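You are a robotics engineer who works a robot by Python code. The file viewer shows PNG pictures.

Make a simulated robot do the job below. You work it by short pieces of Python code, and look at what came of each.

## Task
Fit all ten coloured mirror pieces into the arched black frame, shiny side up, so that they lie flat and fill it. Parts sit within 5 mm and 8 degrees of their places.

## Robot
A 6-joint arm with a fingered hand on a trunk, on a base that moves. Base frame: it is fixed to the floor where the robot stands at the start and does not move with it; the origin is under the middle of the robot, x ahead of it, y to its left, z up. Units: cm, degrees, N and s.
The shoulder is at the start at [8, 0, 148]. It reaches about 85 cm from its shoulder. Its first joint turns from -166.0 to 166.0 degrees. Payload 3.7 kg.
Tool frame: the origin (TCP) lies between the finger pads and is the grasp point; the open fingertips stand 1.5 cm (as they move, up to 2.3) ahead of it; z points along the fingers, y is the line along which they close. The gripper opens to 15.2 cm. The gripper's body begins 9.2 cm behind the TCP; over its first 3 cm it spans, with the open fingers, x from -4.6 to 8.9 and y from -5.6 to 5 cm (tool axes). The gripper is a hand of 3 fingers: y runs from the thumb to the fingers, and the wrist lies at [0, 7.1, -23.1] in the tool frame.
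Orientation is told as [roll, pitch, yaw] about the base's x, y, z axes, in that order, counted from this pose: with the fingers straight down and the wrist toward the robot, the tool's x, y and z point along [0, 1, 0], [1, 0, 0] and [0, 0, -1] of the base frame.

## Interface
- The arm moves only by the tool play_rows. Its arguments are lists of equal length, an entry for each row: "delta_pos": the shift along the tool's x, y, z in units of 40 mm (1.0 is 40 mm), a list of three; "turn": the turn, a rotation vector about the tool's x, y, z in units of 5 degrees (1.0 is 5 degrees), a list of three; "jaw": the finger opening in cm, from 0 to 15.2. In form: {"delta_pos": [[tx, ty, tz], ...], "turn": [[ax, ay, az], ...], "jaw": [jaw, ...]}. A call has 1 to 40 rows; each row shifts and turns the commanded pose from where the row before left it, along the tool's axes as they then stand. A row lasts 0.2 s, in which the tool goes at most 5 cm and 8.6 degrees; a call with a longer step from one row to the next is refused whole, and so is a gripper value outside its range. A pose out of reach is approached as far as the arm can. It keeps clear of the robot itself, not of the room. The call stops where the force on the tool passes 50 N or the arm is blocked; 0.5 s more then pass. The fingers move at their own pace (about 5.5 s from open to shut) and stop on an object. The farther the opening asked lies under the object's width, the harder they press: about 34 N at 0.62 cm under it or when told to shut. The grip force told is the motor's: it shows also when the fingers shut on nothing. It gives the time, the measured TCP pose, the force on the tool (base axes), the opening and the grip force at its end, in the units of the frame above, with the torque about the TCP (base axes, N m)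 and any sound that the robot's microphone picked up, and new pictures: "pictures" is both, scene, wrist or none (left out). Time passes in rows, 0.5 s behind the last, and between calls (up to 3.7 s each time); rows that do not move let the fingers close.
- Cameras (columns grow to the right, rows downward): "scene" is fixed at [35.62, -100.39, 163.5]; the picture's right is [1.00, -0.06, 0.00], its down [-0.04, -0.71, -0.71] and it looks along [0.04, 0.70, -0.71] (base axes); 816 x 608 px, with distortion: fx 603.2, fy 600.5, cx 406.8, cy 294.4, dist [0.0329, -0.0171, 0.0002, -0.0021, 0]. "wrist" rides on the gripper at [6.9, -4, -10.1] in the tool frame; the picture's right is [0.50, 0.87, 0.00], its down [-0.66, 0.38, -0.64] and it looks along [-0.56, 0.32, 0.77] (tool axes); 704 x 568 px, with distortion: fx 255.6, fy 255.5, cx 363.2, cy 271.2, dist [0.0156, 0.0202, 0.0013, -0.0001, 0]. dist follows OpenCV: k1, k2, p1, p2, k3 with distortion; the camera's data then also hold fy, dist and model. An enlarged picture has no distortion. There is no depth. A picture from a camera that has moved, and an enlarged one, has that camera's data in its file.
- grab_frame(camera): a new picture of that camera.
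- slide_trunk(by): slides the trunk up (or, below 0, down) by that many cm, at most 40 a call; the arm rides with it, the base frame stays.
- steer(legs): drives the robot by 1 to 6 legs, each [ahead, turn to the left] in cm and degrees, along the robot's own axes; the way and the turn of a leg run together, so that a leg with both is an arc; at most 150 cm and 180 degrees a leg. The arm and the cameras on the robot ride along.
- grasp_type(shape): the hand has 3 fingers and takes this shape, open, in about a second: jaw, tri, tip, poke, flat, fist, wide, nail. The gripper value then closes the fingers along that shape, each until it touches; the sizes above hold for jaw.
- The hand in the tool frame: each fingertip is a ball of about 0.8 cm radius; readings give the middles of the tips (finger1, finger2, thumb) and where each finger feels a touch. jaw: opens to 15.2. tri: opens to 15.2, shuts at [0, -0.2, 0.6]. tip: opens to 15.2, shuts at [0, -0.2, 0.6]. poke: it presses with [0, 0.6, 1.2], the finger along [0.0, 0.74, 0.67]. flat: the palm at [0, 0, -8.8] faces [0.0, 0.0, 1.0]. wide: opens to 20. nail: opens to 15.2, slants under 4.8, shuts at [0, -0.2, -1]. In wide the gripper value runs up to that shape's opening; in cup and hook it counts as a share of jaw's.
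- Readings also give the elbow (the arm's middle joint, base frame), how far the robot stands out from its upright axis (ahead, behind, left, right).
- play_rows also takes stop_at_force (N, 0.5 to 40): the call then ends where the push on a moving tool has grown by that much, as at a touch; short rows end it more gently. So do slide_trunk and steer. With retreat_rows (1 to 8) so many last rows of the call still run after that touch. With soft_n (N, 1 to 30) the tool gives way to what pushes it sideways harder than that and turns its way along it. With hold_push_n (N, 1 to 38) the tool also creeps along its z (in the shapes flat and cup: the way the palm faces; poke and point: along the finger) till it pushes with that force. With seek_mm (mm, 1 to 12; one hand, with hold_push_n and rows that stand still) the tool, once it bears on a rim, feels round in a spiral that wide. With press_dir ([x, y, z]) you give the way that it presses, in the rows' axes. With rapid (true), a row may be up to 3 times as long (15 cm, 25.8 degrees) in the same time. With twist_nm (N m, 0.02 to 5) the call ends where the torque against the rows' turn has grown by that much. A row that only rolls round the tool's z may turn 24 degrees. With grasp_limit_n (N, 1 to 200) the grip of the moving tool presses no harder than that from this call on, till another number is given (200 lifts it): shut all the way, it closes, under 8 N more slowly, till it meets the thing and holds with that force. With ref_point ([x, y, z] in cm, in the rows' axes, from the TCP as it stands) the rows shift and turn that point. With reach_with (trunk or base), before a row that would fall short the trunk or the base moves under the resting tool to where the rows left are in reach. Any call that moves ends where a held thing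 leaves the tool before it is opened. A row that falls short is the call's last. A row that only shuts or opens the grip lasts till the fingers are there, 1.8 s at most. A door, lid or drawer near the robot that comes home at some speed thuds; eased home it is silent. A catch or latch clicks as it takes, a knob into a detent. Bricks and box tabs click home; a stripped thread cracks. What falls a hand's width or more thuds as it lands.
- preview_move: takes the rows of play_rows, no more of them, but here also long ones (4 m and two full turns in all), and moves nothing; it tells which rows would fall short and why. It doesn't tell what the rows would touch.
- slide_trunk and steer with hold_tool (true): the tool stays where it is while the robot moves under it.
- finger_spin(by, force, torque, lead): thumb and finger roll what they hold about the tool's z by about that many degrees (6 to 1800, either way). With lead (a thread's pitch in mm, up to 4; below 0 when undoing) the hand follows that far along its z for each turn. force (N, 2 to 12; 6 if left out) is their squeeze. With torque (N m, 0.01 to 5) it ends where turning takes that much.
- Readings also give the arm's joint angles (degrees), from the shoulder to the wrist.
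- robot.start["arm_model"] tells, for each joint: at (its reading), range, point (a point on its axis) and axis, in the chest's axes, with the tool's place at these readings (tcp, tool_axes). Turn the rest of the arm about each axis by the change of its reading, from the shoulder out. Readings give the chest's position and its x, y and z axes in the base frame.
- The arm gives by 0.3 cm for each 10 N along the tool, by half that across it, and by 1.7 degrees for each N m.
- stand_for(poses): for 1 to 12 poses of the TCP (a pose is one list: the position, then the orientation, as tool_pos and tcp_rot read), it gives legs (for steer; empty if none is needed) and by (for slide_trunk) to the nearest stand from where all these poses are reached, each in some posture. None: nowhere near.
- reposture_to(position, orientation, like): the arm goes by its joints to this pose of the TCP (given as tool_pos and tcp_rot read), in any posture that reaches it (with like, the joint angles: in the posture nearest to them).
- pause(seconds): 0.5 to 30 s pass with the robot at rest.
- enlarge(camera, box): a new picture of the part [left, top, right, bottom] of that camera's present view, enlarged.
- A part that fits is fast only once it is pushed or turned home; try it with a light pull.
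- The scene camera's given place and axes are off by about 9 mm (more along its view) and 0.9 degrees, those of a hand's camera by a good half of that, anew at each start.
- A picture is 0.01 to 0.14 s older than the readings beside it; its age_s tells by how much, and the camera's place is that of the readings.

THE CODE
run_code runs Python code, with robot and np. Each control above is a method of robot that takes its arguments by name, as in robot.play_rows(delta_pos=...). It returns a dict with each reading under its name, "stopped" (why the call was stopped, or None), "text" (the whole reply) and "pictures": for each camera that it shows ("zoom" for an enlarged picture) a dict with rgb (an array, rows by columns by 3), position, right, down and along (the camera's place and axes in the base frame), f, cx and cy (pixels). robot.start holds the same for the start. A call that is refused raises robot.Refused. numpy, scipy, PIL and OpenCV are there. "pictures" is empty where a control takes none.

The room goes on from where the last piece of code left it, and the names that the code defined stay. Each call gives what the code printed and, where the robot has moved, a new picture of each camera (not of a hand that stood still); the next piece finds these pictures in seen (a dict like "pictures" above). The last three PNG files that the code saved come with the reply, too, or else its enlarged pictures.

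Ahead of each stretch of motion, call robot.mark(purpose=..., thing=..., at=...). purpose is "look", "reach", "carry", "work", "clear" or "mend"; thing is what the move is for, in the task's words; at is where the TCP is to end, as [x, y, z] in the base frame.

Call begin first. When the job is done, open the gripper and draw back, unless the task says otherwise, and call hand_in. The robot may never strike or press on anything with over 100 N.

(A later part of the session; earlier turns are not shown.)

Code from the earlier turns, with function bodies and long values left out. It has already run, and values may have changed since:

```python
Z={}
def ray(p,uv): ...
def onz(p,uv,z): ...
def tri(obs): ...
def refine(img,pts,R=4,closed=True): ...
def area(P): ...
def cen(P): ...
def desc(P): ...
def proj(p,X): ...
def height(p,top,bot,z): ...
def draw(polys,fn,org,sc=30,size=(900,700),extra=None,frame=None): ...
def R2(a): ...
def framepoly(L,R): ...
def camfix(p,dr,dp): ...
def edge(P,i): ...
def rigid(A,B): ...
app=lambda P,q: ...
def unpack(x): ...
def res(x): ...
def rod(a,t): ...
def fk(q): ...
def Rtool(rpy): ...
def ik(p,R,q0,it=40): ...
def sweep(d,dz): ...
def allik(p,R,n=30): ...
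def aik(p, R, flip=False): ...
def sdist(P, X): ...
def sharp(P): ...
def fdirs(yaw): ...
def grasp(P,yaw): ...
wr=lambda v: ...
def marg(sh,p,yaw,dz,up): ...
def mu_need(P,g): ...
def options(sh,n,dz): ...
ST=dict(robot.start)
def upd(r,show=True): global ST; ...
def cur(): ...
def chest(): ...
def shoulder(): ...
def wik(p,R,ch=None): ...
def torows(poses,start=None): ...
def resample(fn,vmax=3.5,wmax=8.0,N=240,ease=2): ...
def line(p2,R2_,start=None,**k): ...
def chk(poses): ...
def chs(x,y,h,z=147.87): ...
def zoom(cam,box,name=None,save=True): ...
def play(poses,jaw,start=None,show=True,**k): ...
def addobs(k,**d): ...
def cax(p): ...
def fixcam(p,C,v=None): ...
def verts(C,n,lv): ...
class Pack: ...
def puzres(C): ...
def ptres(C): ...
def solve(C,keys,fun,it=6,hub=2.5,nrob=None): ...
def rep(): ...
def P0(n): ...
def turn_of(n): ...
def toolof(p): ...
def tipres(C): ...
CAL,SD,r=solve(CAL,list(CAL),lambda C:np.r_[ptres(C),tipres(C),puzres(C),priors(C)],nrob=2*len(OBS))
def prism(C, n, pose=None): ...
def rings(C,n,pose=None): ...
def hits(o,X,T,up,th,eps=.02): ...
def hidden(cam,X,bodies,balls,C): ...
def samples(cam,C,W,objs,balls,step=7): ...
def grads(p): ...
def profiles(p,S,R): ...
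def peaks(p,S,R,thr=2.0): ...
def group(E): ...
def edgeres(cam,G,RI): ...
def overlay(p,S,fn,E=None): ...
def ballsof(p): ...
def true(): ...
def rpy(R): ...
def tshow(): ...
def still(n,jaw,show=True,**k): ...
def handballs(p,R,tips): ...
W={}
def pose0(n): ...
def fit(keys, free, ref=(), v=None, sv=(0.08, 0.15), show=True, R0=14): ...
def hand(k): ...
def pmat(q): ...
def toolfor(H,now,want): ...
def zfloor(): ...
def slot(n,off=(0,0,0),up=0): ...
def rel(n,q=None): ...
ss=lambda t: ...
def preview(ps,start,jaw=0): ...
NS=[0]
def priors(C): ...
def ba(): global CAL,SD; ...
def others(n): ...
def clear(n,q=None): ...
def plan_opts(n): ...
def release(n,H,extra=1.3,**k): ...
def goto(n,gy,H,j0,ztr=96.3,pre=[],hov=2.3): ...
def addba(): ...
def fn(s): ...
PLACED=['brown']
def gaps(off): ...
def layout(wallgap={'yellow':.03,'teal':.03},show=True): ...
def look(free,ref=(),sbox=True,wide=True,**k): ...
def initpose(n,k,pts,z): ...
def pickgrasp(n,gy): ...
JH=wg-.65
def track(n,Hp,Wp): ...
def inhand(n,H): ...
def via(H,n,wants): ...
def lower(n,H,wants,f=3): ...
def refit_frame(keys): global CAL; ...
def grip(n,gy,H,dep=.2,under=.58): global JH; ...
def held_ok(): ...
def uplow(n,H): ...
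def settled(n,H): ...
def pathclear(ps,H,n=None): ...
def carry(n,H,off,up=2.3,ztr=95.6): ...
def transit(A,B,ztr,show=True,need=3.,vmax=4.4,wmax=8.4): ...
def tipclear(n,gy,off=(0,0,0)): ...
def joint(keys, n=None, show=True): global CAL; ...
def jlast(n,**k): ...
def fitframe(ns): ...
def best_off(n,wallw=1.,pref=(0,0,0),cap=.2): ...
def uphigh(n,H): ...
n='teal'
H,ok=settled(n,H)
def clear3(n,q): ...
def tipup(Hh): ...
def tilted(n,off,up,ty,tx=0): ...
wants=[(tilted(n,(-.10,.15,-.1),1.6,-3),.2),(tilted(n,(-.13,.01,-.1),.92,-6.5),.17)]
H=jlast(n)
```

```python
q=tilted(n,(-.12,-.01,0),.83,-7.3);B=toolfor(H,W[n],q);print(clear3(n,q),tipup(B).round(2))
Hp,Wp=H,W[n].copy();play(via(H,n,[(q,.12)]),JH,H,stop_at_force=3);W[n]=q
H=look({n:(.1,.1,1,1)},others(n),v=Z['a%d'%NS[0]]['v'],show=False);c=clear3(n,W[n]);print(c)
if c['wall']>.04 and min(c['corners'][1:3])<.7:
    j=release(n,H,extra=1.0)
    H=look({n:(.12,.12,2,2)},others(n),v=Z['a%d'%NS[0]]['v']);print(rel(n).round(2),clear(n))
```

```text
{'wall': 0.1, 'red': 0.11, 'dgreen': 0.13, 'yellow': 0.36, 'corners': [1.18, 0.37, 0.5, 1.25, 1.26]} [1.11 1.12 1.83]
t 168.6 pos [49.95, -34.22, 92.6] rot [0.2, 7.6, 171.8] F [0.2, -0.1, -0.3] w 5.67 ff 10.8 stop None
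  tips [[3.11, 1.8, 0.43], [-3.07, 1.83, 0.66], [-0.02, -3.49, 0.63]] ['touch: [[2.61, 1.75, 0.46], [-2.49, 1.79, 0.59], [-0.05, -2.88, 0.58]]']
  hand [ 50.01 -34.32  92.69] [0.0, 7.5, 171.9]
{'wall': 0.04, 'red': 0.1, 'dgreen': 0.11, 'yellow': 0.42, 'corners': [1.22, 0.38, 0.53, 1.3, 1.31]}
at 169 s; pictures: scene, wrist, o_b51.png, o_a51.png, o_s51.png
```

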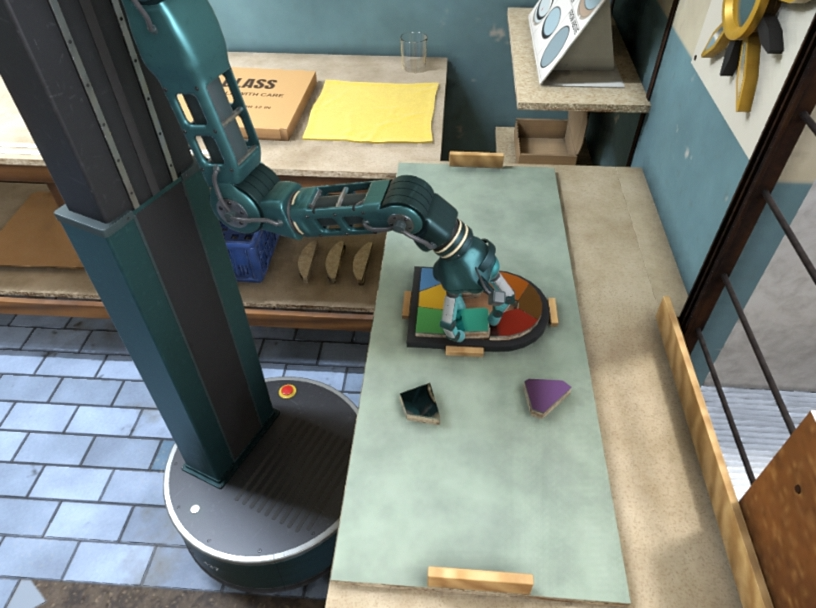

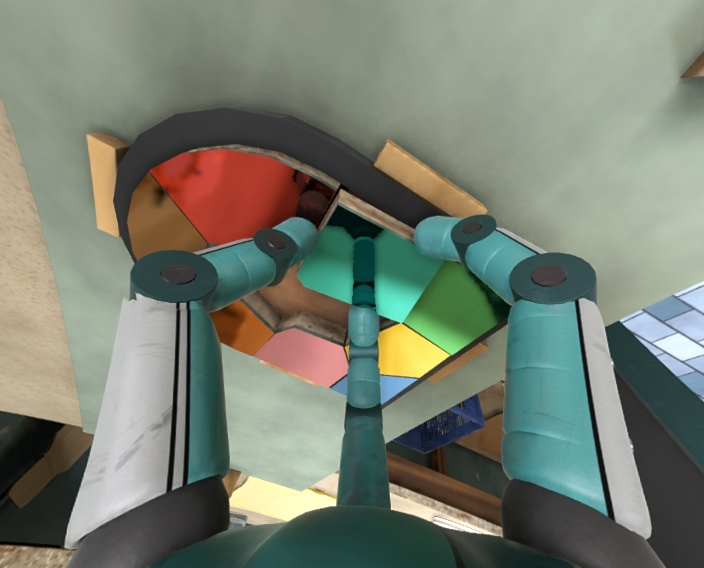

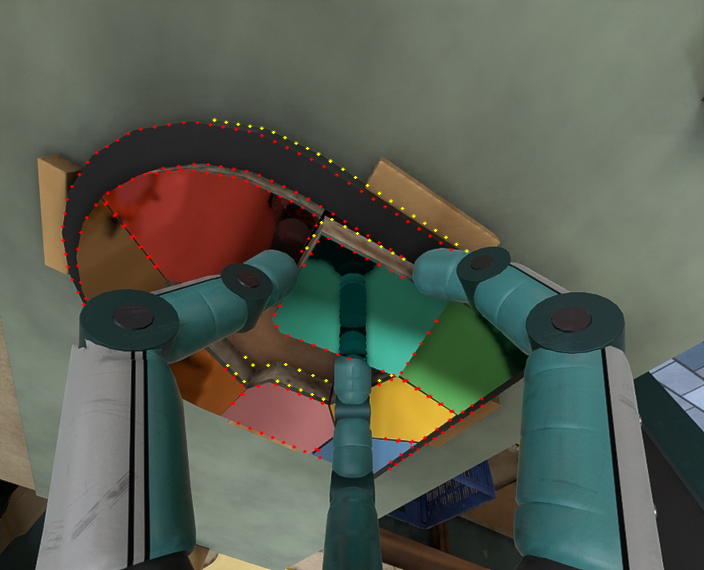

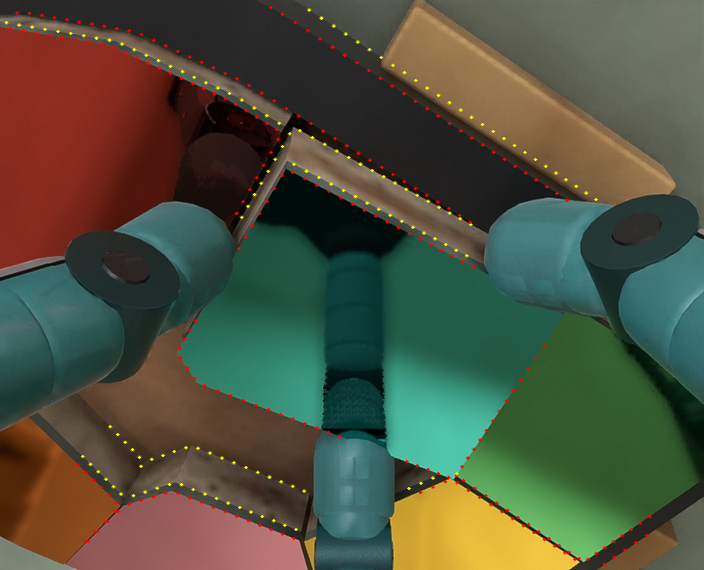

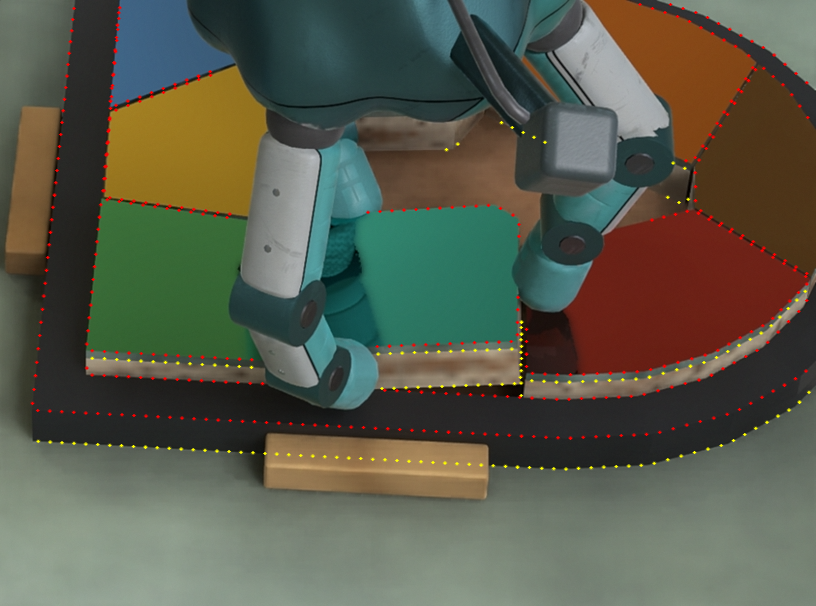

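```python
d=np.r_[R2(CAL['fp'][2])@[0,.08],-.04]
play([(H[0]+d,H[1])],JH,H,show=False)
j=release(n,H,extra=1.0)
H=look({n:(.12,.12,2,2)},others(n),v=Z['a%d'%NS[0]]['v']);print(rel(n).round(2),clear(n))
```

```text
t 170.3 pos [50.12, -34.0, 92.51] rot [0.2, 7.6, 171.8] F [0.9, -0.1, 1.1] w 6.78 ff 0.0 stop None
  tips [[3.62, 2.26, 0.59], [-3.58, 2.1, 0.59], [-0.03, -4.08, 0.67]] ['mean force: [0.02, -0.02, -0.56]']
  view [-0.062  0.051  0.176] [ 0.11 -0.04  0.03]
   teal [ 49.64 -34.11  91.71] [-132.3    0.     1. ] d [0.01 0.06 0.04]  b52:59/0.32 a52:159/0.22 s52:80/0.24
   ref frame  b52:146/0.10 a52:84/0.10 s52:370/0.11
   ref red  b52:54/0.26 a52:115/0.21 s52:135/0.15
   ref dgreen  b52:29/0.11 a52:64/0.44 s52:81/0.20
   ref blue  b52:12/0.21 s52:32/0.10
   ref yellow  b52:25/0.19 a52:40/0.32 s52:46/0.11
   ref maroon  b52:45/0.20 a52:83/0.12 s52:5/0.04
   ref orange  b52:27/0.18 a52:59/0.22 s52:41/0.15
   ref brown  b52:23/0.10 s52:47/0.16
  hand [ 50.04 -34.22  92.6 ] [0.0, 7.6, 171.9]
[-0.13 -0.01 -0.1   0.04] {'wall': 0.09, 'red': 0.3, 'dgreen': 0.05, 'yellow': 0.31}
at 170 s; pictures: scene, wrist, o_b52.png, o_a52.png, o_s52.png
```

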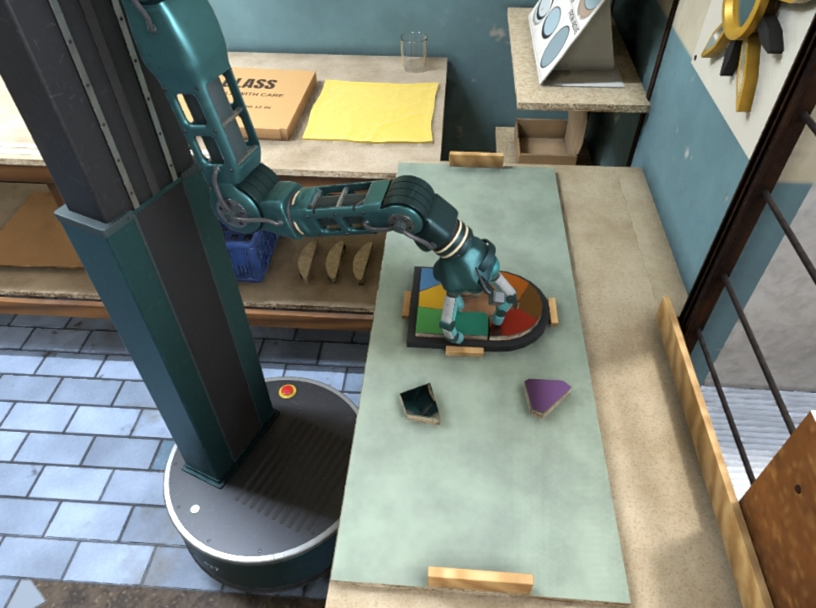

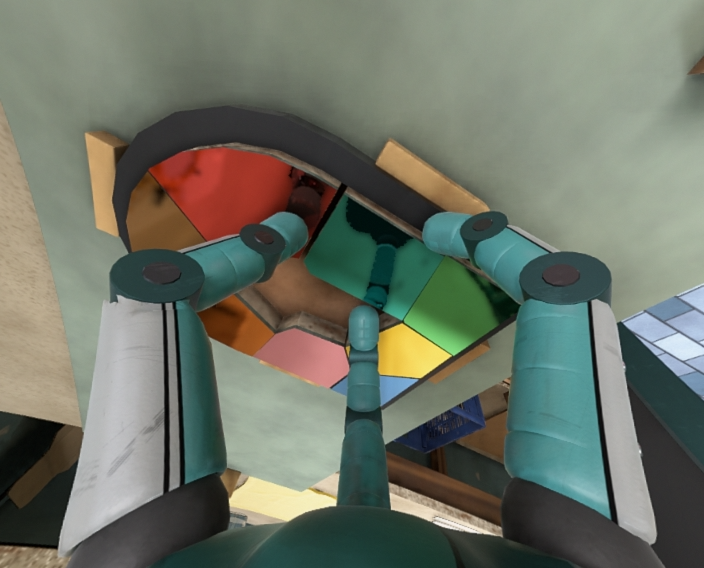

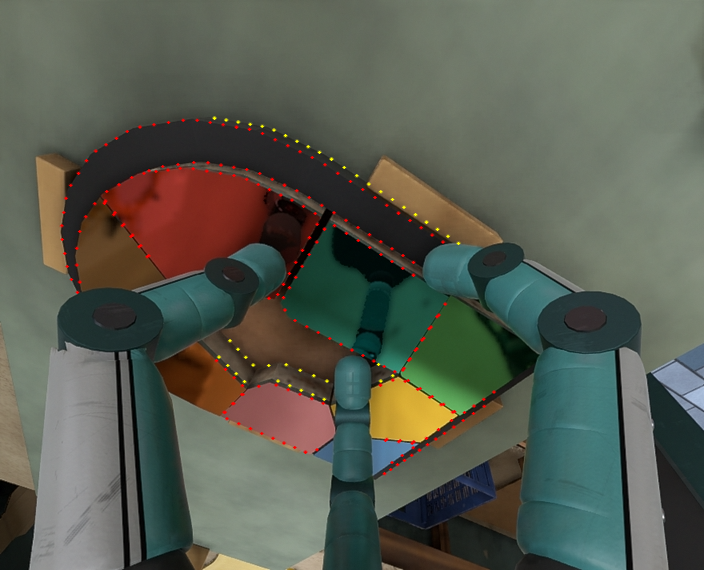

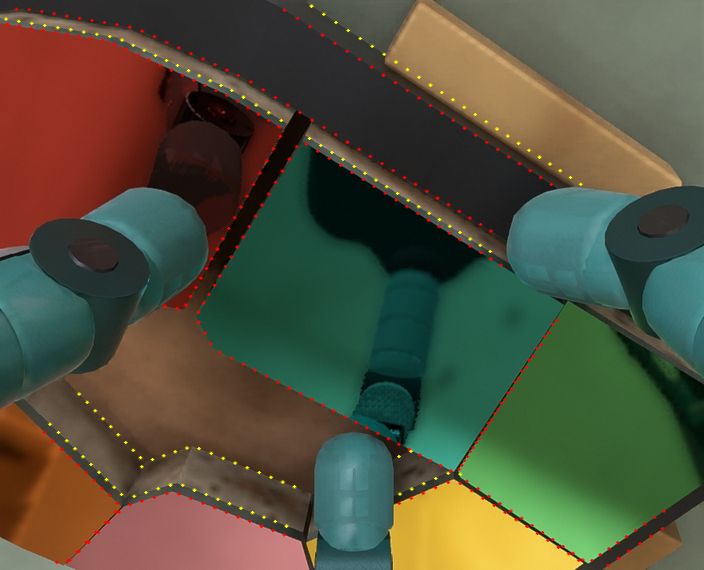

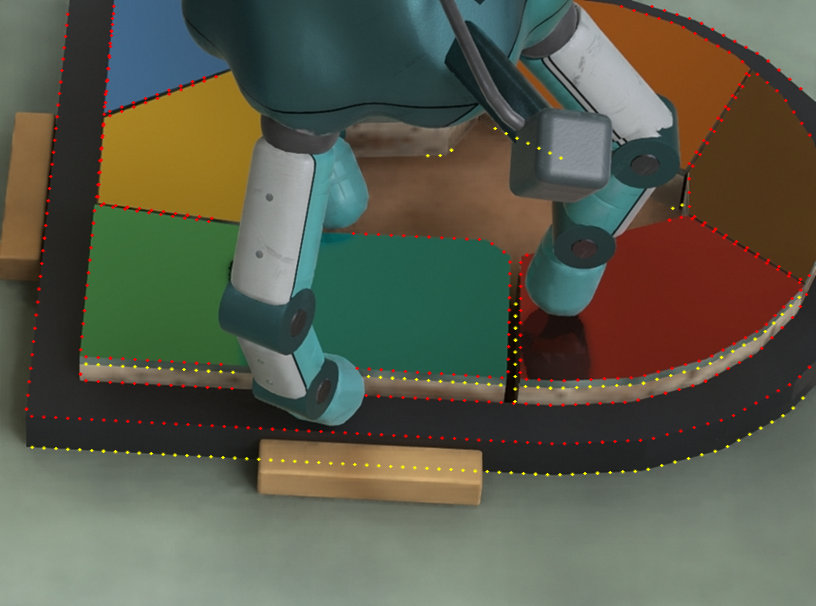

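```python
H=look({n:(.05,.1,1,1.5)},others(n),v=Z['a%d'%NS[0]]['v'],show=False);print(rel(n).round(2),np.degrees(W[n][4:]).round(1))
PLACED.append('teal');H=jlast(None,show=False)
n='grey';tipclear(n,92)
g,jw=goto(n,92,H,j,ztr=95.6)
H=look({},others([]))
H=grip(n,92,H,dep=.17)
```

```text
hand [ 50.04 -34.22  92.6 ] [0.0, 7.6, 171.9]
[-0.13 -0.01 -0.1   0.04] [0.  1.1]
92 [  6. -19.  -1.] [0.84 0.86 2.81] pick {} frame 9.0 place {'yellow': -1.17, 'teal': -1.25, 'maroon': 1.14, 'orange': 1.52}
  transit psi -169 -> -127 turn 17 margin 7.7 lean 0 beta 0 bulge 0 rows 7 (np.float64(7.8), array([ 23.,  12.,  97.,  35., -88., 123.]))
t 172.1 pos [40.31, -48.45, 93.26] rot [0.1, 0.3, -171.1] F [0.2, -1.0, -0.8] w 5.94 ff 0.0 stop None
  tips [[3.22, 1.9, 0.55], [-3.24, 1.84, 0.63], [0.09, -3.78, 0.54]] []
  aim [ 40.36 -48.58  93.47] -171.0
  view [-0.177  0.005  0.089] [0.07 0.01 0.04]
   ref frame  b54:51/0.09 a54:54/0.08 s54:2/0.06
   ref red  b54:4/0.35
   ref teal  b54:12/0.20
   ref maroon  b54:12/0.27
   ref grey  b54:77/0.25 a54:176/0.16 s54:103/0.14
  hand [ 40.33 -48.54  93.39] [0.0, 0.2, -171.1]
  hand [ 40.38 -48.59  91.51] [0.1, 0.0, -171.1]
  aim [ 40.36 -48.58  91.34] 4.97 [  6. -19.  -1.] [0.8 0.9 2.8]
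Traceback (most recent call last):
  File "code59", line 7, in <module>
    H=grip(n,92,H,dep=.17)
  File "code37", line 17, in grip
    assert np.linalg.norm(H[0][:2]-tg[:2])<.25 and -.2<H[0][2]-tg[2]<.12
           ^^^^^^^^^^^^^^^^^^^^^^^^^^^^^^^^^^^^^^^^^^^^^^^^^^^^^^^^^^^^^
AssertionError
at 173 s; pictures: scene, wrist, o_b55.png, o_a55.png, o_s55.png
```

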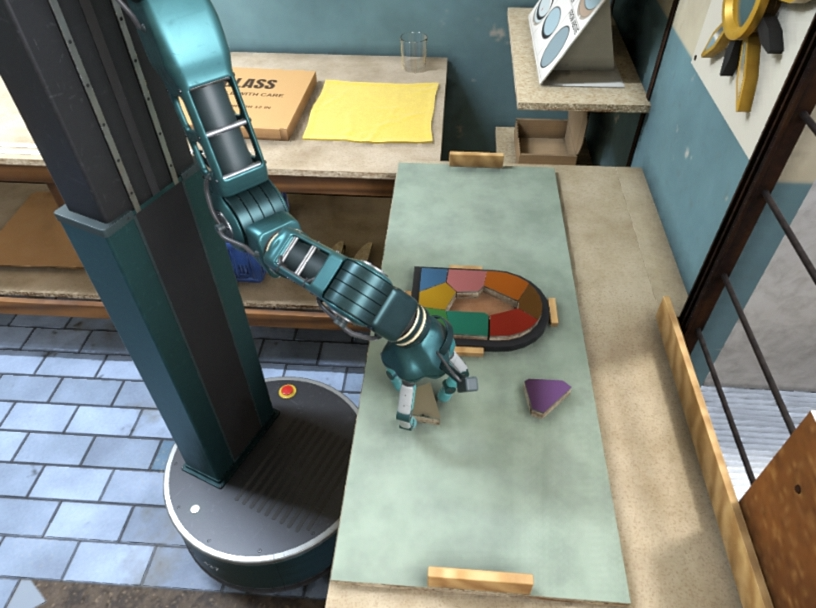

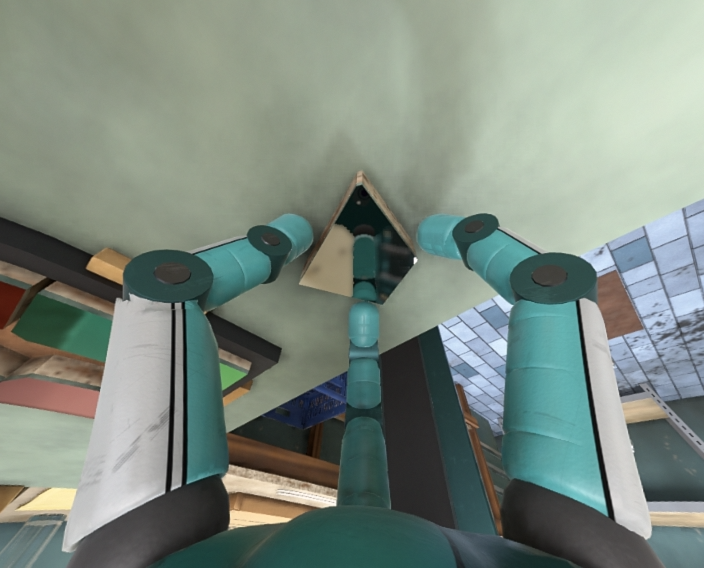

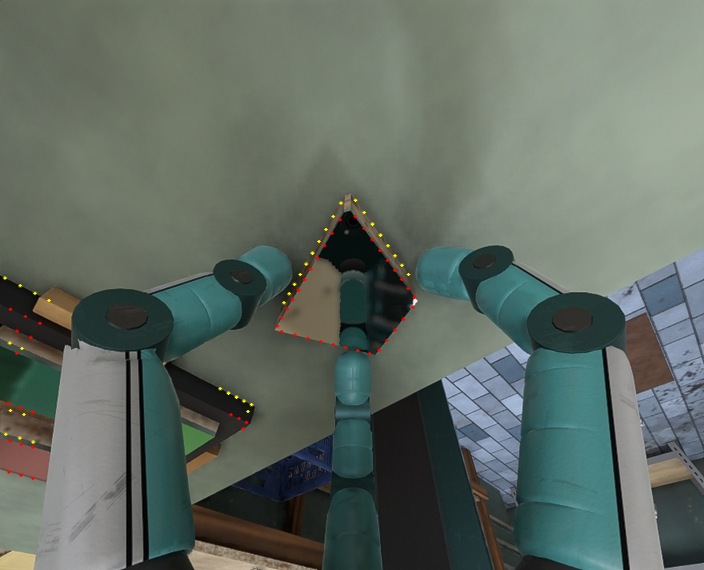

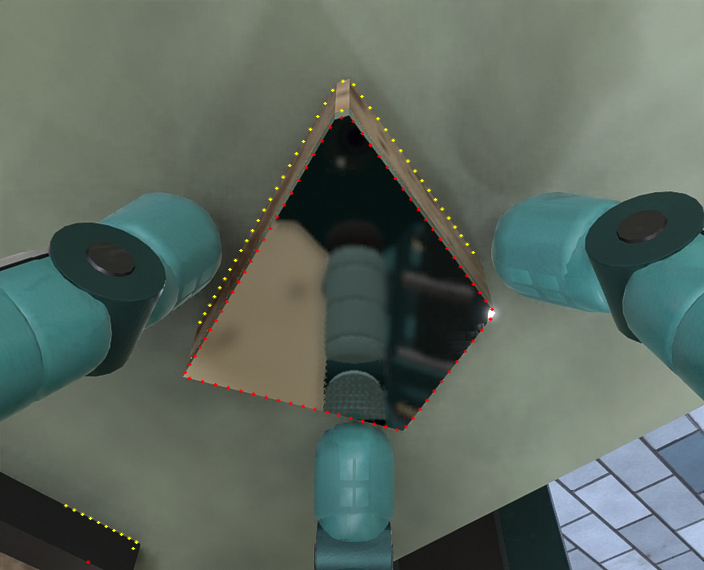

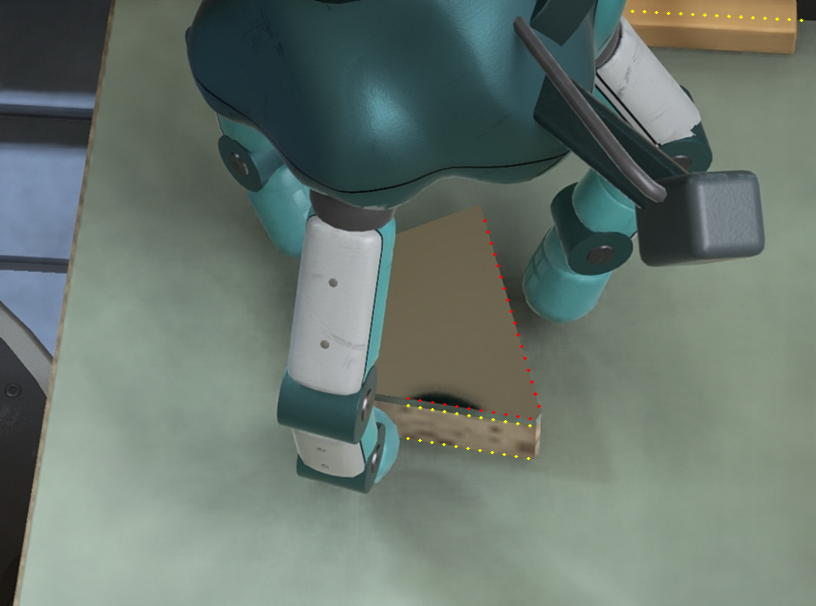

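```python
wg=2*g['r']-1.6;JH=wg-.58
play([(H[0]-[0,0,.14],H[1])]*4,[wg+1,wg+1,JH,JH],H,grasp_limit_n=15)
H=look({n:(.15,.05,2,1)},others(n),v=Z['a%d'%NS[0]]['v']);print('  in hand',inhand(n,H).tolist())
fitframe(['teal','yellow'])
OFF=layout()
for x_ in(.2,.5,.8): o=np.array([x_,.02+.06*x_,0]);print(o,clear(n,slot(n,o)))
```

```text
t 174.7 pos [40.39, -48.39, 91.3] rot [0.2, 0.2, -171.1] F [-0.2, 1.5, -0.2] w 4.7 ff 15.6 stop None
  tips [[2.75, 1.64, 0.59], [-2.59, 1.52, 0.48], [0.0, -3.1, 0.5]] ['mean force: [-0.25, -0.24, -0.09]', 'touch: [[2.2, 1.31, 0.65], [-2.0, 1.4, 0.57], [-0.06, -2.38, 0.51]]']
  view [-0.128  0.154 -0.026] [0.01 0.   0.01]
   grey [ 40.7  -48.63  91.21] [0.3 0.6 0.3] d [-0.05  0.08  0.03]  b56:62/0.21 a56:144/0.15 s56:76/0.16
   ref frame  b56:33/0.09 a56:14/0.08 s56:2/0.05
   ref yellow  b56:1/0.43
   ref teal  b56:18/0.15
   ref maroon  b56:27/0.16
  hand [ 40.41 -48.46  91.33] [0.1, 0.2, -171.1]
  in hand [0.22, -0.26, 0.12, 171.4, -0.36, -0.71]
   teal [-0.13  0.01 -0.59 -0.02] tilt [-0.   0.2]
   yellow [-0.03 -0.01  0.63  0.01] tilt [ 0.3 -0.3]
  joint res 0.16 frame [ 42.015 -27.903] -8.04
     brown [0.12 0.06 0.43 0.  ] {'wall': -0.01, 'red': 0.12, 'orange': 0.1}
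     red [ 0.12 -0.01  0.34  0.  ] {'wall': -0.01, 'brown': 0.12, 'teal': 0.28}
     orange [ 0.06  0.08 -0.02  0.  ] {'wall': 0.02, 'brown': 0.1, 'maroon': 0.02}
     dgreen [-0.11 -0.04 -0.17  0.  ] {'wall': -0.01, 'yellow': 0.1, 'teal': 0.04}
     blue [-0.06  0.1  -0.07  0.  ] {'wall': 0.01, 'maroon': 0.19, 'yellow': 0.11}
     maroon [ 0.07  0.06 -0.54  0.  ] {'wall': 0.02, 'orange': 0.02, 'blue': 0.19, 'yellow': 0.14}
     yellow [-0.03  0.02  0.7   0.  ] {'wall': 0.07, 'dgreen': 0.1, 'blue': 0.11, 'maroon': 0.14, 'teal': 0.28}
     teal [-0.13  0.01 -0.68  0.  ] {'wall': 0.09, 'red': 0.28, 'dgreen': 0.04, 'yellow': 0.28}
{'grey': [0.04, 0.03, -0.4], 'purple': [0.08, 0.02, -0.14]}
{'red-bro': 0.12, 'red-pur': 0.08, 'red-tea': 0.28, 'tea-pur': 0.21, 'tea-gre': 0.06, 'tea-dgr': 0.04, 'dgr-yel': 0.1, 'yel-gre': 0.08, 'yel-mar': 0.14, 'yel-blu': 0.11, 'blu-mar': 0.19, 'mar-gre': 0.09, 'mar-pur': 0.1, 'mar-ora': 0.02, 'ora-pur': 0.1, 'ora-bro': 0.1, 'bro-pur': 0.09, 'pur-gre': 0.09, 'gre-dgr': 0.23}
[0.2   0.032 0.   ] {'wall': 4.81, 'dgreen': 0.33, 'maroon': 0.09, 'yellow': 0.25, 'teal': 0.04}
[0.5  0.05 0.  ] {'wall': 5.11, 'dgreen': 0.56, 'maroon': 0.1, 'yellow': 0.52, 'teal': 0.05}
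[0.8   0.068 0.   ] {'wall': 5.26, 'red': 0.71, 'maroon': 0.12, 'yellow': 0.8, 'teal': 0.07}
at 175 s; pictures: scene, wrist, o_s56.png, o_fL.png, o_fR.png
```

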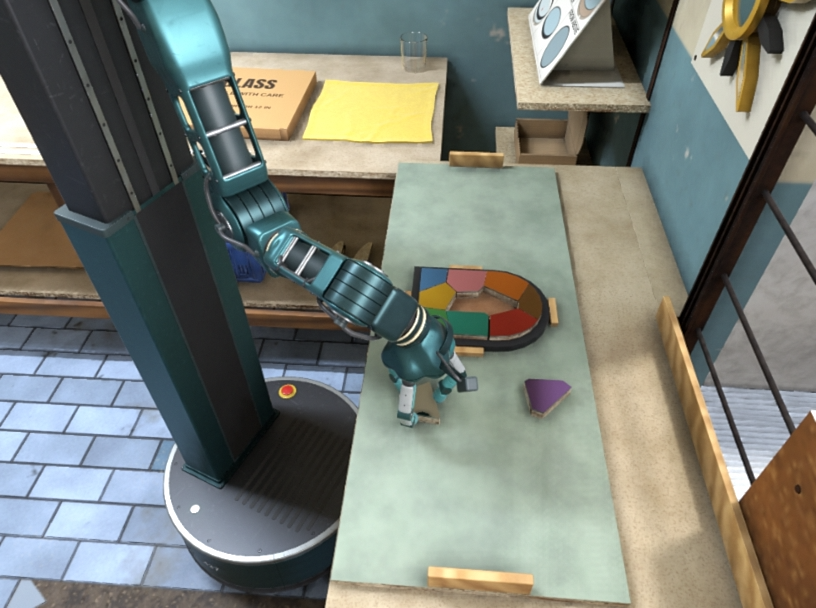

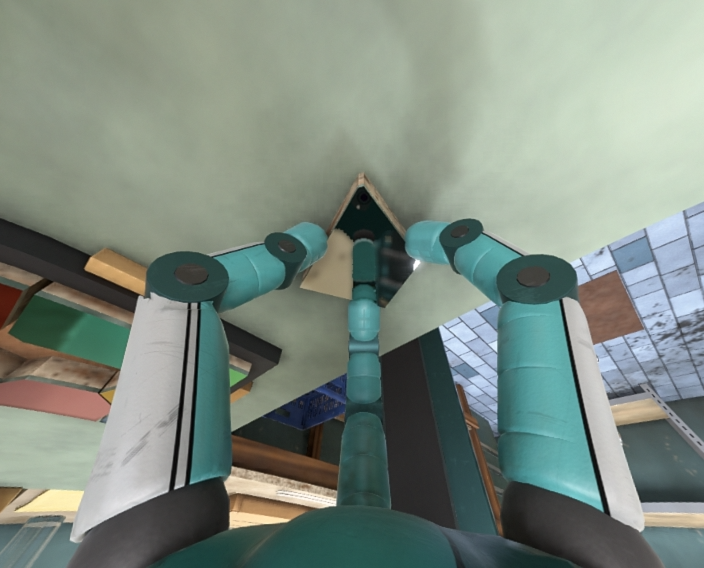

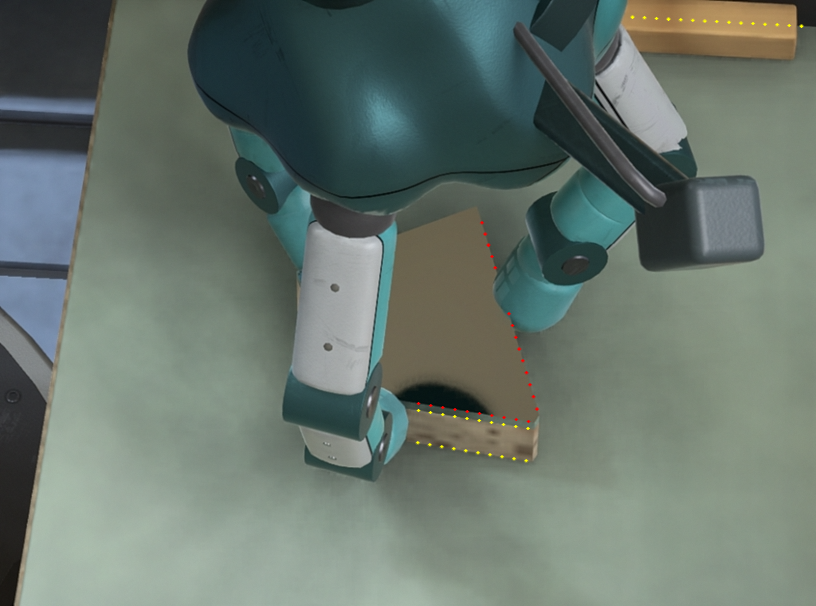

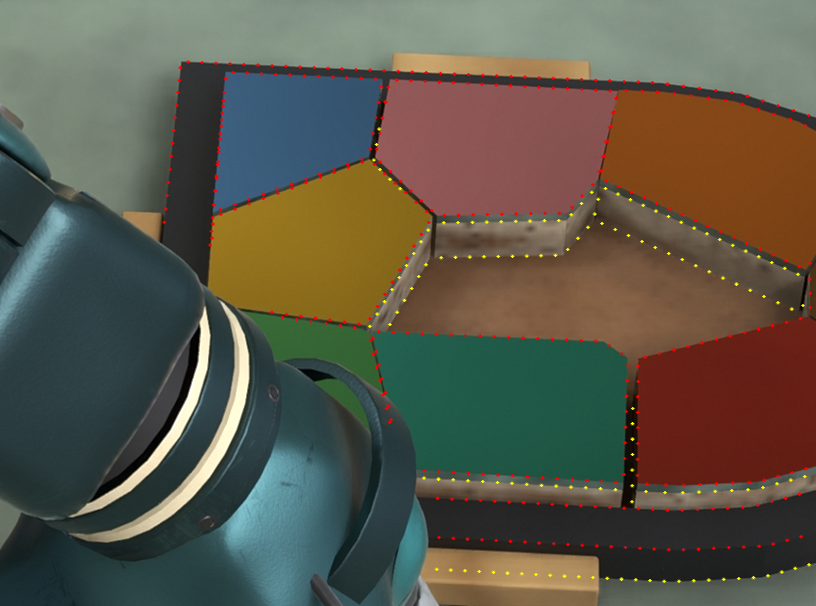

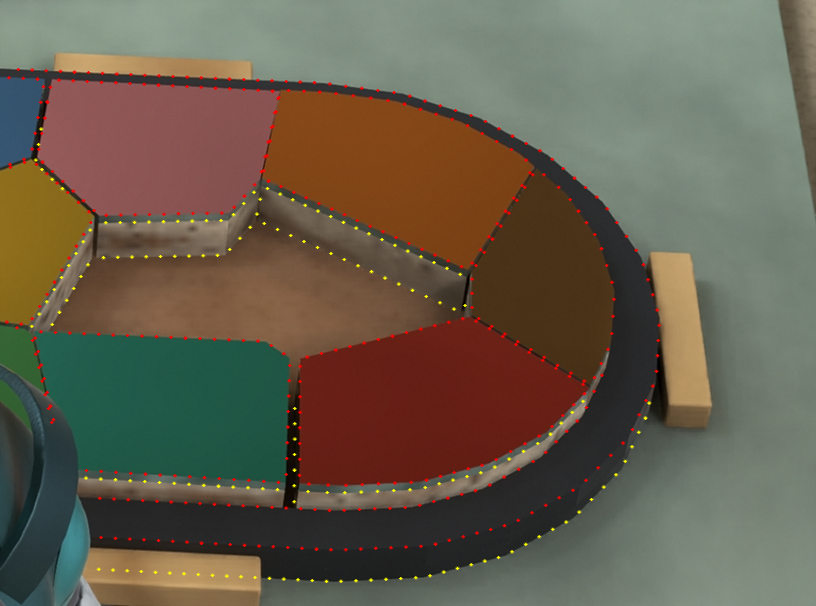

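```python
H,ok=settled(n,H)
if ok:
    H=carry(n,H,(.85,.09,-.5),up=2.25,ztr=95.6);H=jlast(n)
```

```text
hand [ 40.41 -48.46  91.33] [0.1, 0.1, -171.1]
   [0.22, -0.26, 0.12, 171.4, -0.36, -0.71] [0.22, -0.26, 0.11, 171.4, -0.33, -0.69]
  transit psi -127 -> 95 turn 254 margin 3.4 lean 16 bulge 16 rows 33 (np.float64(3.4), array([ -28.,   19.,   87.,  -42., -106.,  -98.]))
  farthest 66.9 clear 0.9
t 182.0 pos [50.88, -29.18, 93.99] rot [0.9, 0.5, 83.5] F [-0.5, 0.1, -0.4] w 4.7 ff 14.6 stop None
  tips [[2.75, 1.64, 0.59], [-2.59, 1.52, 0.48], [0.0, -3.1, 0.5]] ['touch: [[2.22, 1.3, 0.63], [-1.95, 1.4, 0.55], [-0.03, -2.4, 0.46]]']
  view [-0.149 -0.133 -0.003] [ 0.15  0.03 -0.27]
   grey [ 50.5  -29.53  93.85] [-105.4    0.     0.3] d [-0.16 -0.13  0.01]  b58:65/0.19 a58:145/0.17 s58:84/0.17
   ref frame  b58:123/0.32 a58:50/0.18 s58:432/0.13
   ref red  b58:25/0.51 a58:34/0.58 s58:157/0.16
   ref dgreen  b58:73/0.24 a58:22/0.53 s58:118/0.37
   ref blue  b58:67/0.30 a58:40/0.17 s58:56/0.32
   ref yellow  b58:62/0.34 a58:69/0.14 s58:66/0.30
   ref teal  b58:57/0.43 a58:78/0.46 s58:126/0.21
   ref maroon  b58:13/0.03 a58:29/0.28 s58:9/0.30
   ref purple  b58:10/0.23
   ref orange  b58:32/0.24 a58:78/0.45 s58:102/0.21
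   ref brown  b58:27/0.27 a58:64/0.30 s58:46/0.37
  hand [ 50.76 -29.3   93.95] [0.9, 0.3, 83.2]
rel [ 0.57 -0.01 -0.29  2.18] {'wall': 5.17, 'red': 0.72, 'dgreen': 0.59, 'maroon': 0.18, 'yellow': 0.59, 'teal': 0.01} in hand [  0.23  -0.26   0.1  171.44  -0.26  -0.58]
  joint res 0.20 frame [ 42.018 -27.904] -8.04
     brown [0.1  0.05 0.36 0.  ] {'wall': 0.0, 'red': 0.11, 'orange': 0.1}
     red [ 0.1  -0.01  0.37  0.  ] {'wall': 0.0, 'brown': 0.11, 'teal': 0.27, 'grey': 0.71}
     orange [ 0.04  0.07 -0.06  0.  ] {'wall': 0.02, 'brown': 0.1, 'maroon': 0.01}
     dgreen [-0.11 -0.05 -0.19  0.  ] {'wall': -0.01, 'yellow': 0.1, 'teal': 0.04, 'grey': 0.59}
     blue [-0.08  0.09  0.06  0.  ] {'wall': 0.02, 'maroon': 0.2, 'yellow': 0.12}
     maroon [ 0.07  0.07 -0.55  0.  ] {'wall': 0.01, 'orange': 0.01, 'blue': 0.2, 'yellow': 0.16, 'grey': 0.19}
     yellow [-0.04  0.01  0.74  0.  ] {'wall': 0.06, 'dgreen': 0.1, 'blue': 0.12, 'maroon': 0.16, 'teal': 0.26, 'grey': 0.59}
     teal [-0.14  0.02 -0.82  0.  ] {'wall': 0.09, 'red': 0.27, 'dgreen': 0.04, 'yellow': 0.26, 'grey': -0.01}
     grey [ 0.56 -0.01 -0.27  2.18] {'wall': 5.16, 'red': 0.71, 'dgreen': 0.59, 'maroon': 0.19, 'yellow': 0.59, 'teal': -0.01}
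at 182 s; pictures: scene, wrist, o_b58.png, o_a58.png, o_s58.png
```

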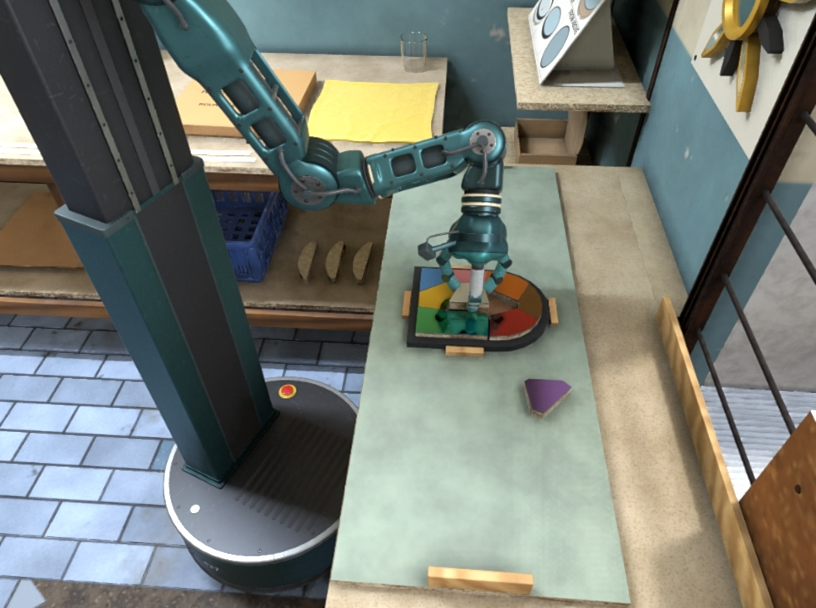

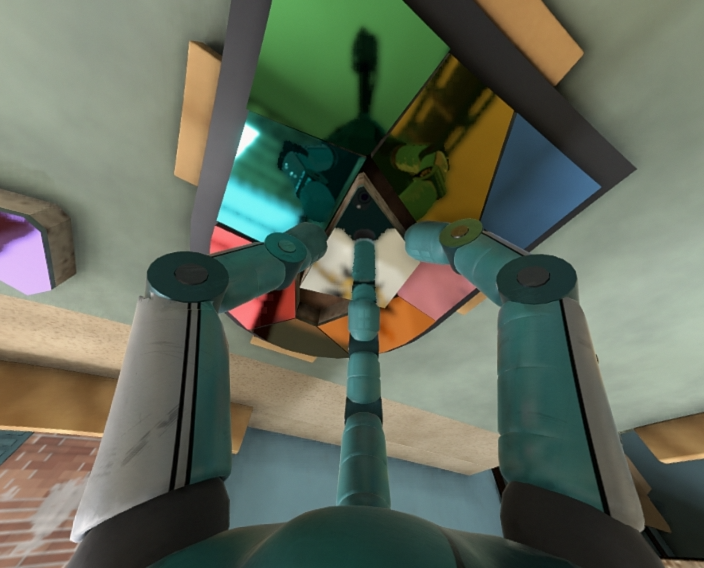

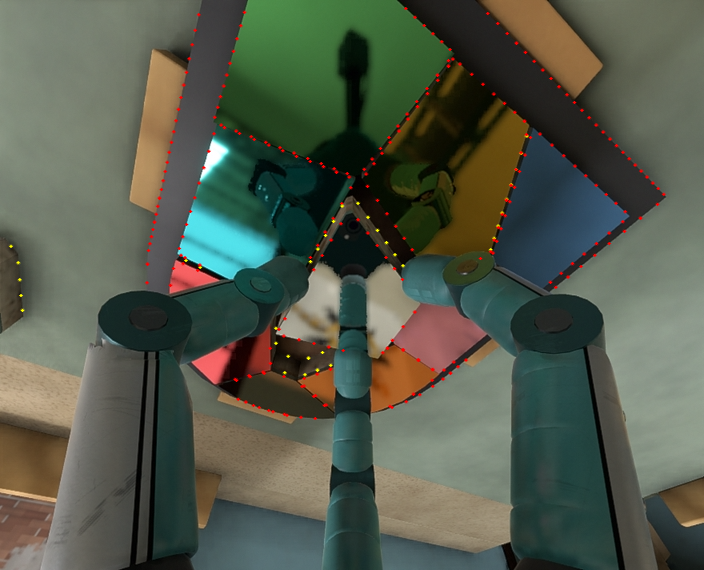

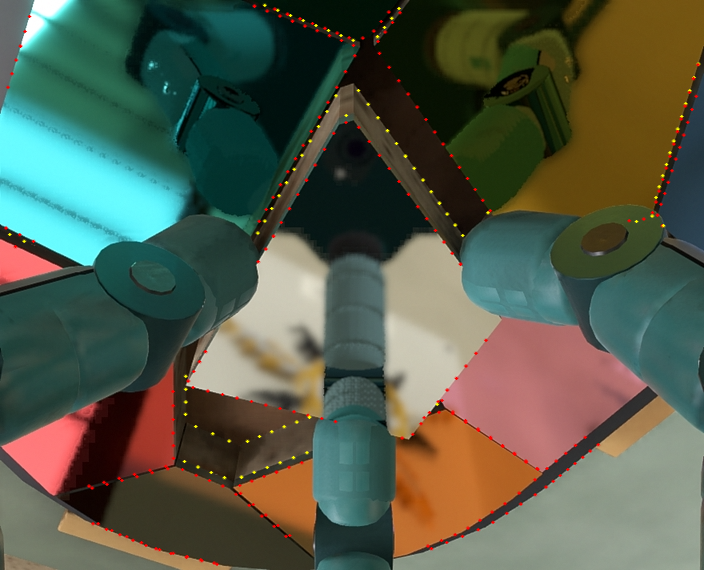

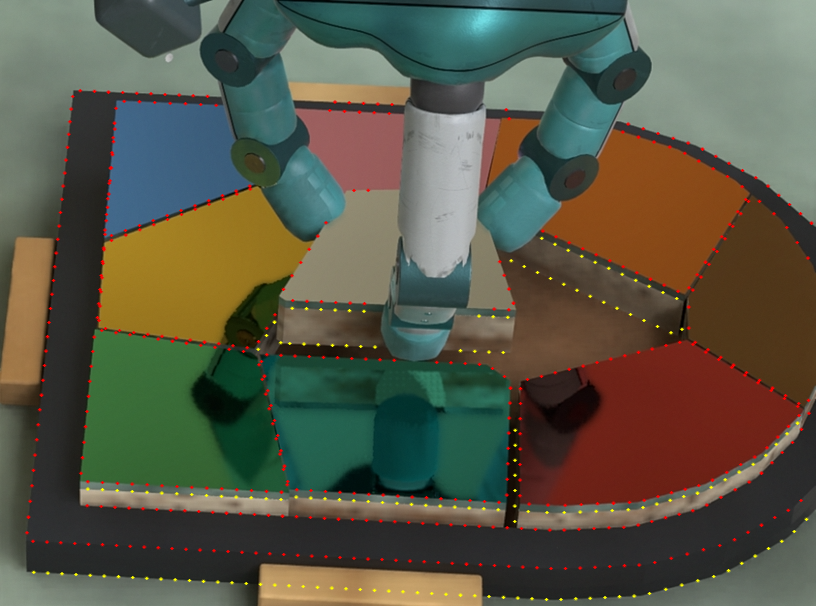

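```python
def lowerq(n,H,wants,f=3):
    Hp,Wp=H,W[n].copy();r=play(via(H,n,wants),JH,H,stop_at_force=f);track(n,Hp,Wp)
    look({n:(.2,.12,1,1)},others(n),v=Z['a%d'%NS[0]]['v'],show=False);H=jlast(n,show=False)
    print('rel',rel(n).round(2),'tilt',np.degrees(W[n][4:]).round(1),clear(n),'in hand',inhand(n,H).tolist());return H
o=np.array([.62,.085,-.6])
H=lowerq(n,H,[(slot(n,o,1.85),.18)])
c=clear(n)
if min(c.values())>.03:
    o2=rel(n)[:3];o2[1]+=(c['maroon']-c['teal'])/2*.7
    H=lowerq(n,H,[(slot(n,o2,1.75),.15),(slot(n,o2,uphigh(n,H)+.03),.15)])
```

```text
t 182.9 pos [51.01, -29.12, 93.52] rot [0.3, 0.5, 82.9] F [-0.4, 0.7, -0.3] w 4.7 ff 15.5 stop None
  tips [[2.75, 1.64, 0.59], [-2.59, 1.52, 0.48], [0.0, -3.1, 0.5]] ['touch: [[2.24, 1.29, 0.59], [-1.96, 1.38, 0.48], [-0.04, -2.43, 0.5]]']
  hand [ 50.94 -29.3   93.65] [0.2, 0.3, 82.9]
rel [ 0.75  0.01 -0.53  1.88] tilt [-0.1 -0.3] {'wall': 5.24, 'red': 0.65, 'dgreen': 0.76, 'maroon': 0.19, 'yellow': 0.74, 'teal': 0.03} in hand [0.23, -0.26, 0.09, 171.44, -0.17, -0.52]
at 183 s; pictures: scene, wrist, o_b59.png, o_a59.png, o_s59.png
```

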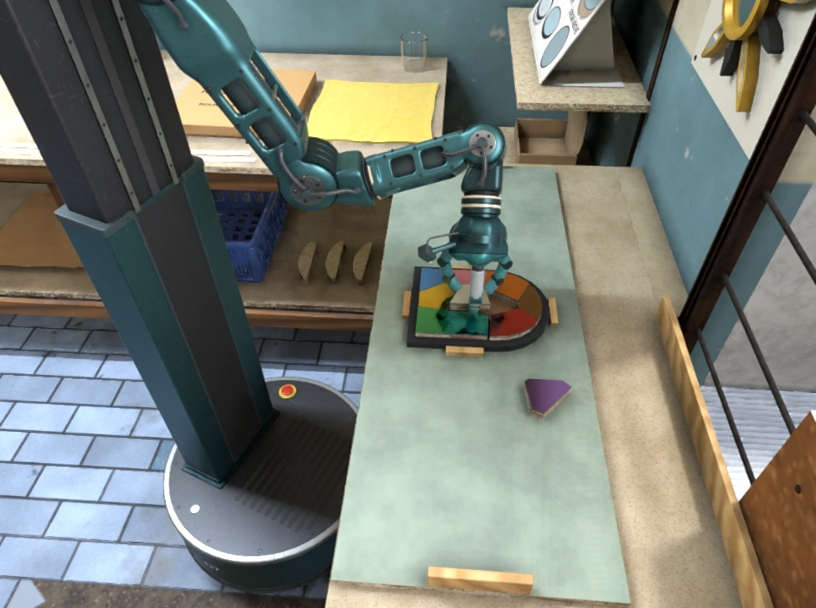

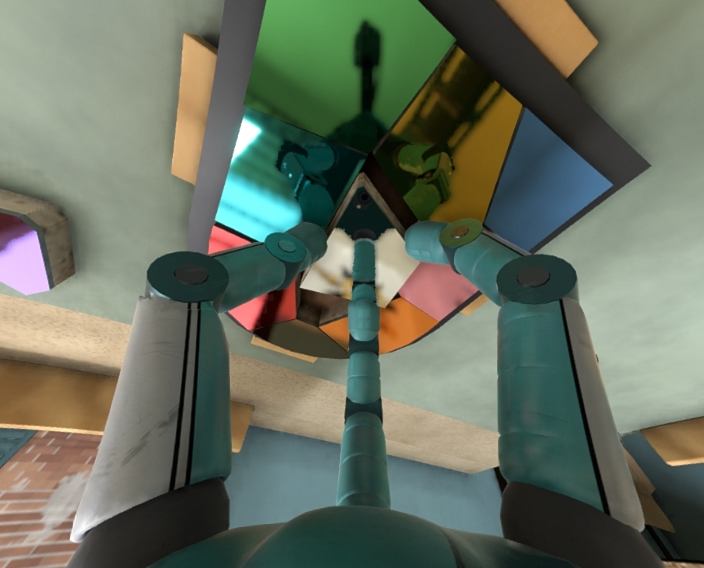

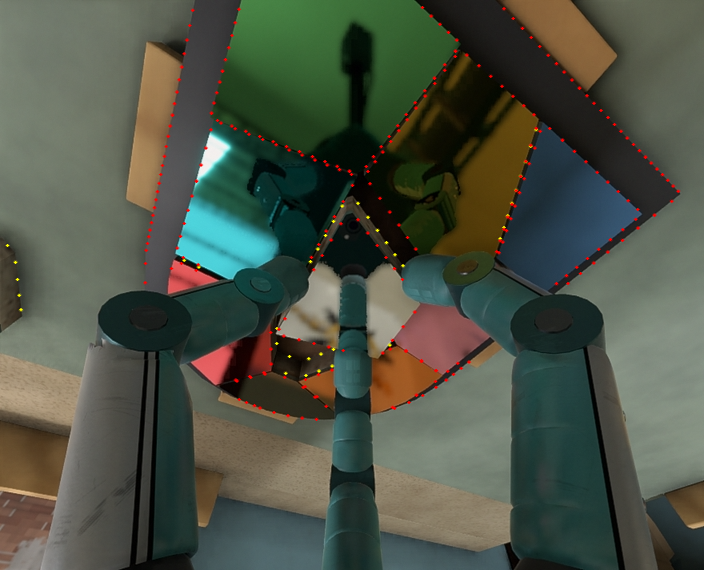

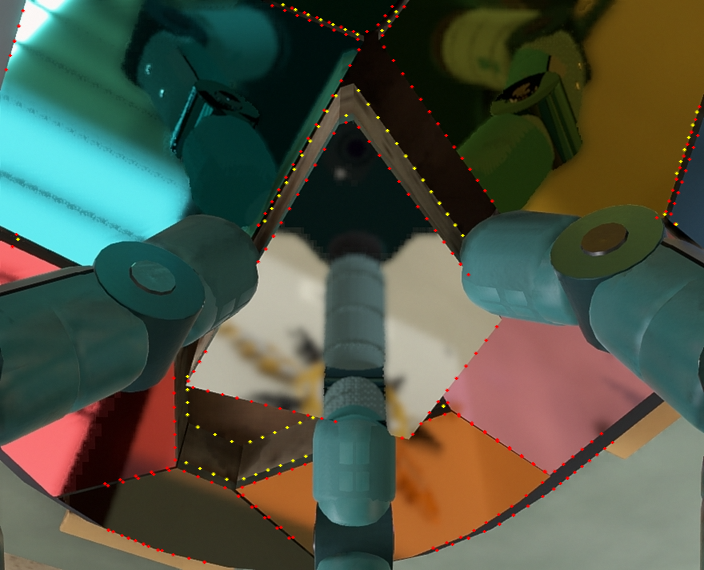

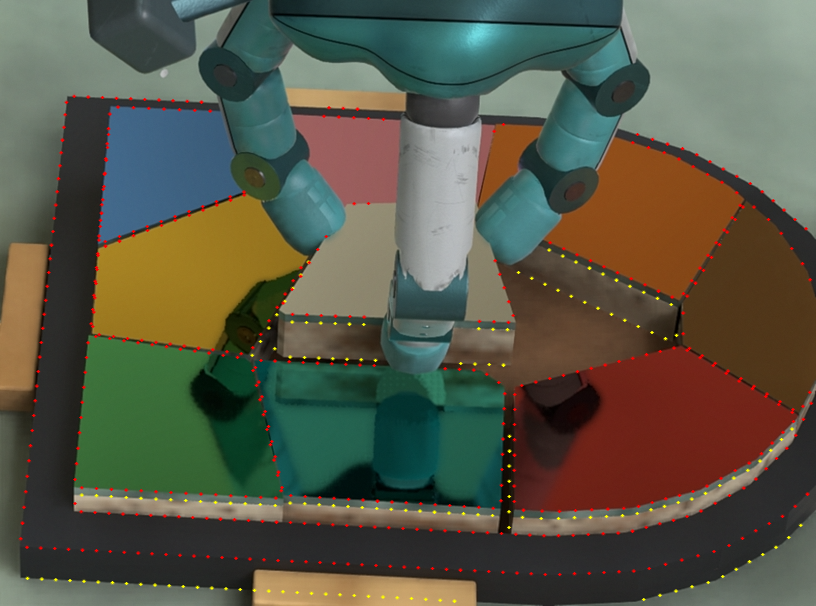

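```python
def shifted(n,dx,dy,up):
    q=W[n].copy();q[:2]+=R2(CAL['fp'][2])@[dx,dy];q[2]=zfloor()+CAL['th'][0]+up;return q
u=uphigh(n,H)+.05
H=lowerq(n,H,[(shifted(n,0,.07,1.82),.1),(shifted(n,0,.07,u),.13)])
```

```text
t 184.4 pos [50.99, -28.96, 93.09] rot [0.4, 0.5, 83.0] F [-0.6, -0.1, -0.3] w 4.7 ff 14.8 stop None
  tips [[2.75, 1.64, 0.59], [-2.59, 1.52, 0.48], [0.0, -3.1, 0.5]] ['touch: [[2.19, 1.25, 0.59], [-1.93, 1.43, 0.48], [-0.01, -2.34, 0.5]]']
  hand [ 50.96 -29.15  93.16] [0.3, 0.3, 82.9]
rel [ 0.74  0.16 -0.53  1.4 ] tilt [-0.1 -0.2] {'wall': 5.31, 'red': 0.79, 'maroon': 0.04, 'yellow': 0.68, 'teal': 0.18} in hand [0.23, -0.26, 0.09, 171.45, -0.2, -0.5]
at 184 s; pictures: scene, wrist, o_b60.png, o_a60.png, o_s60.png
```

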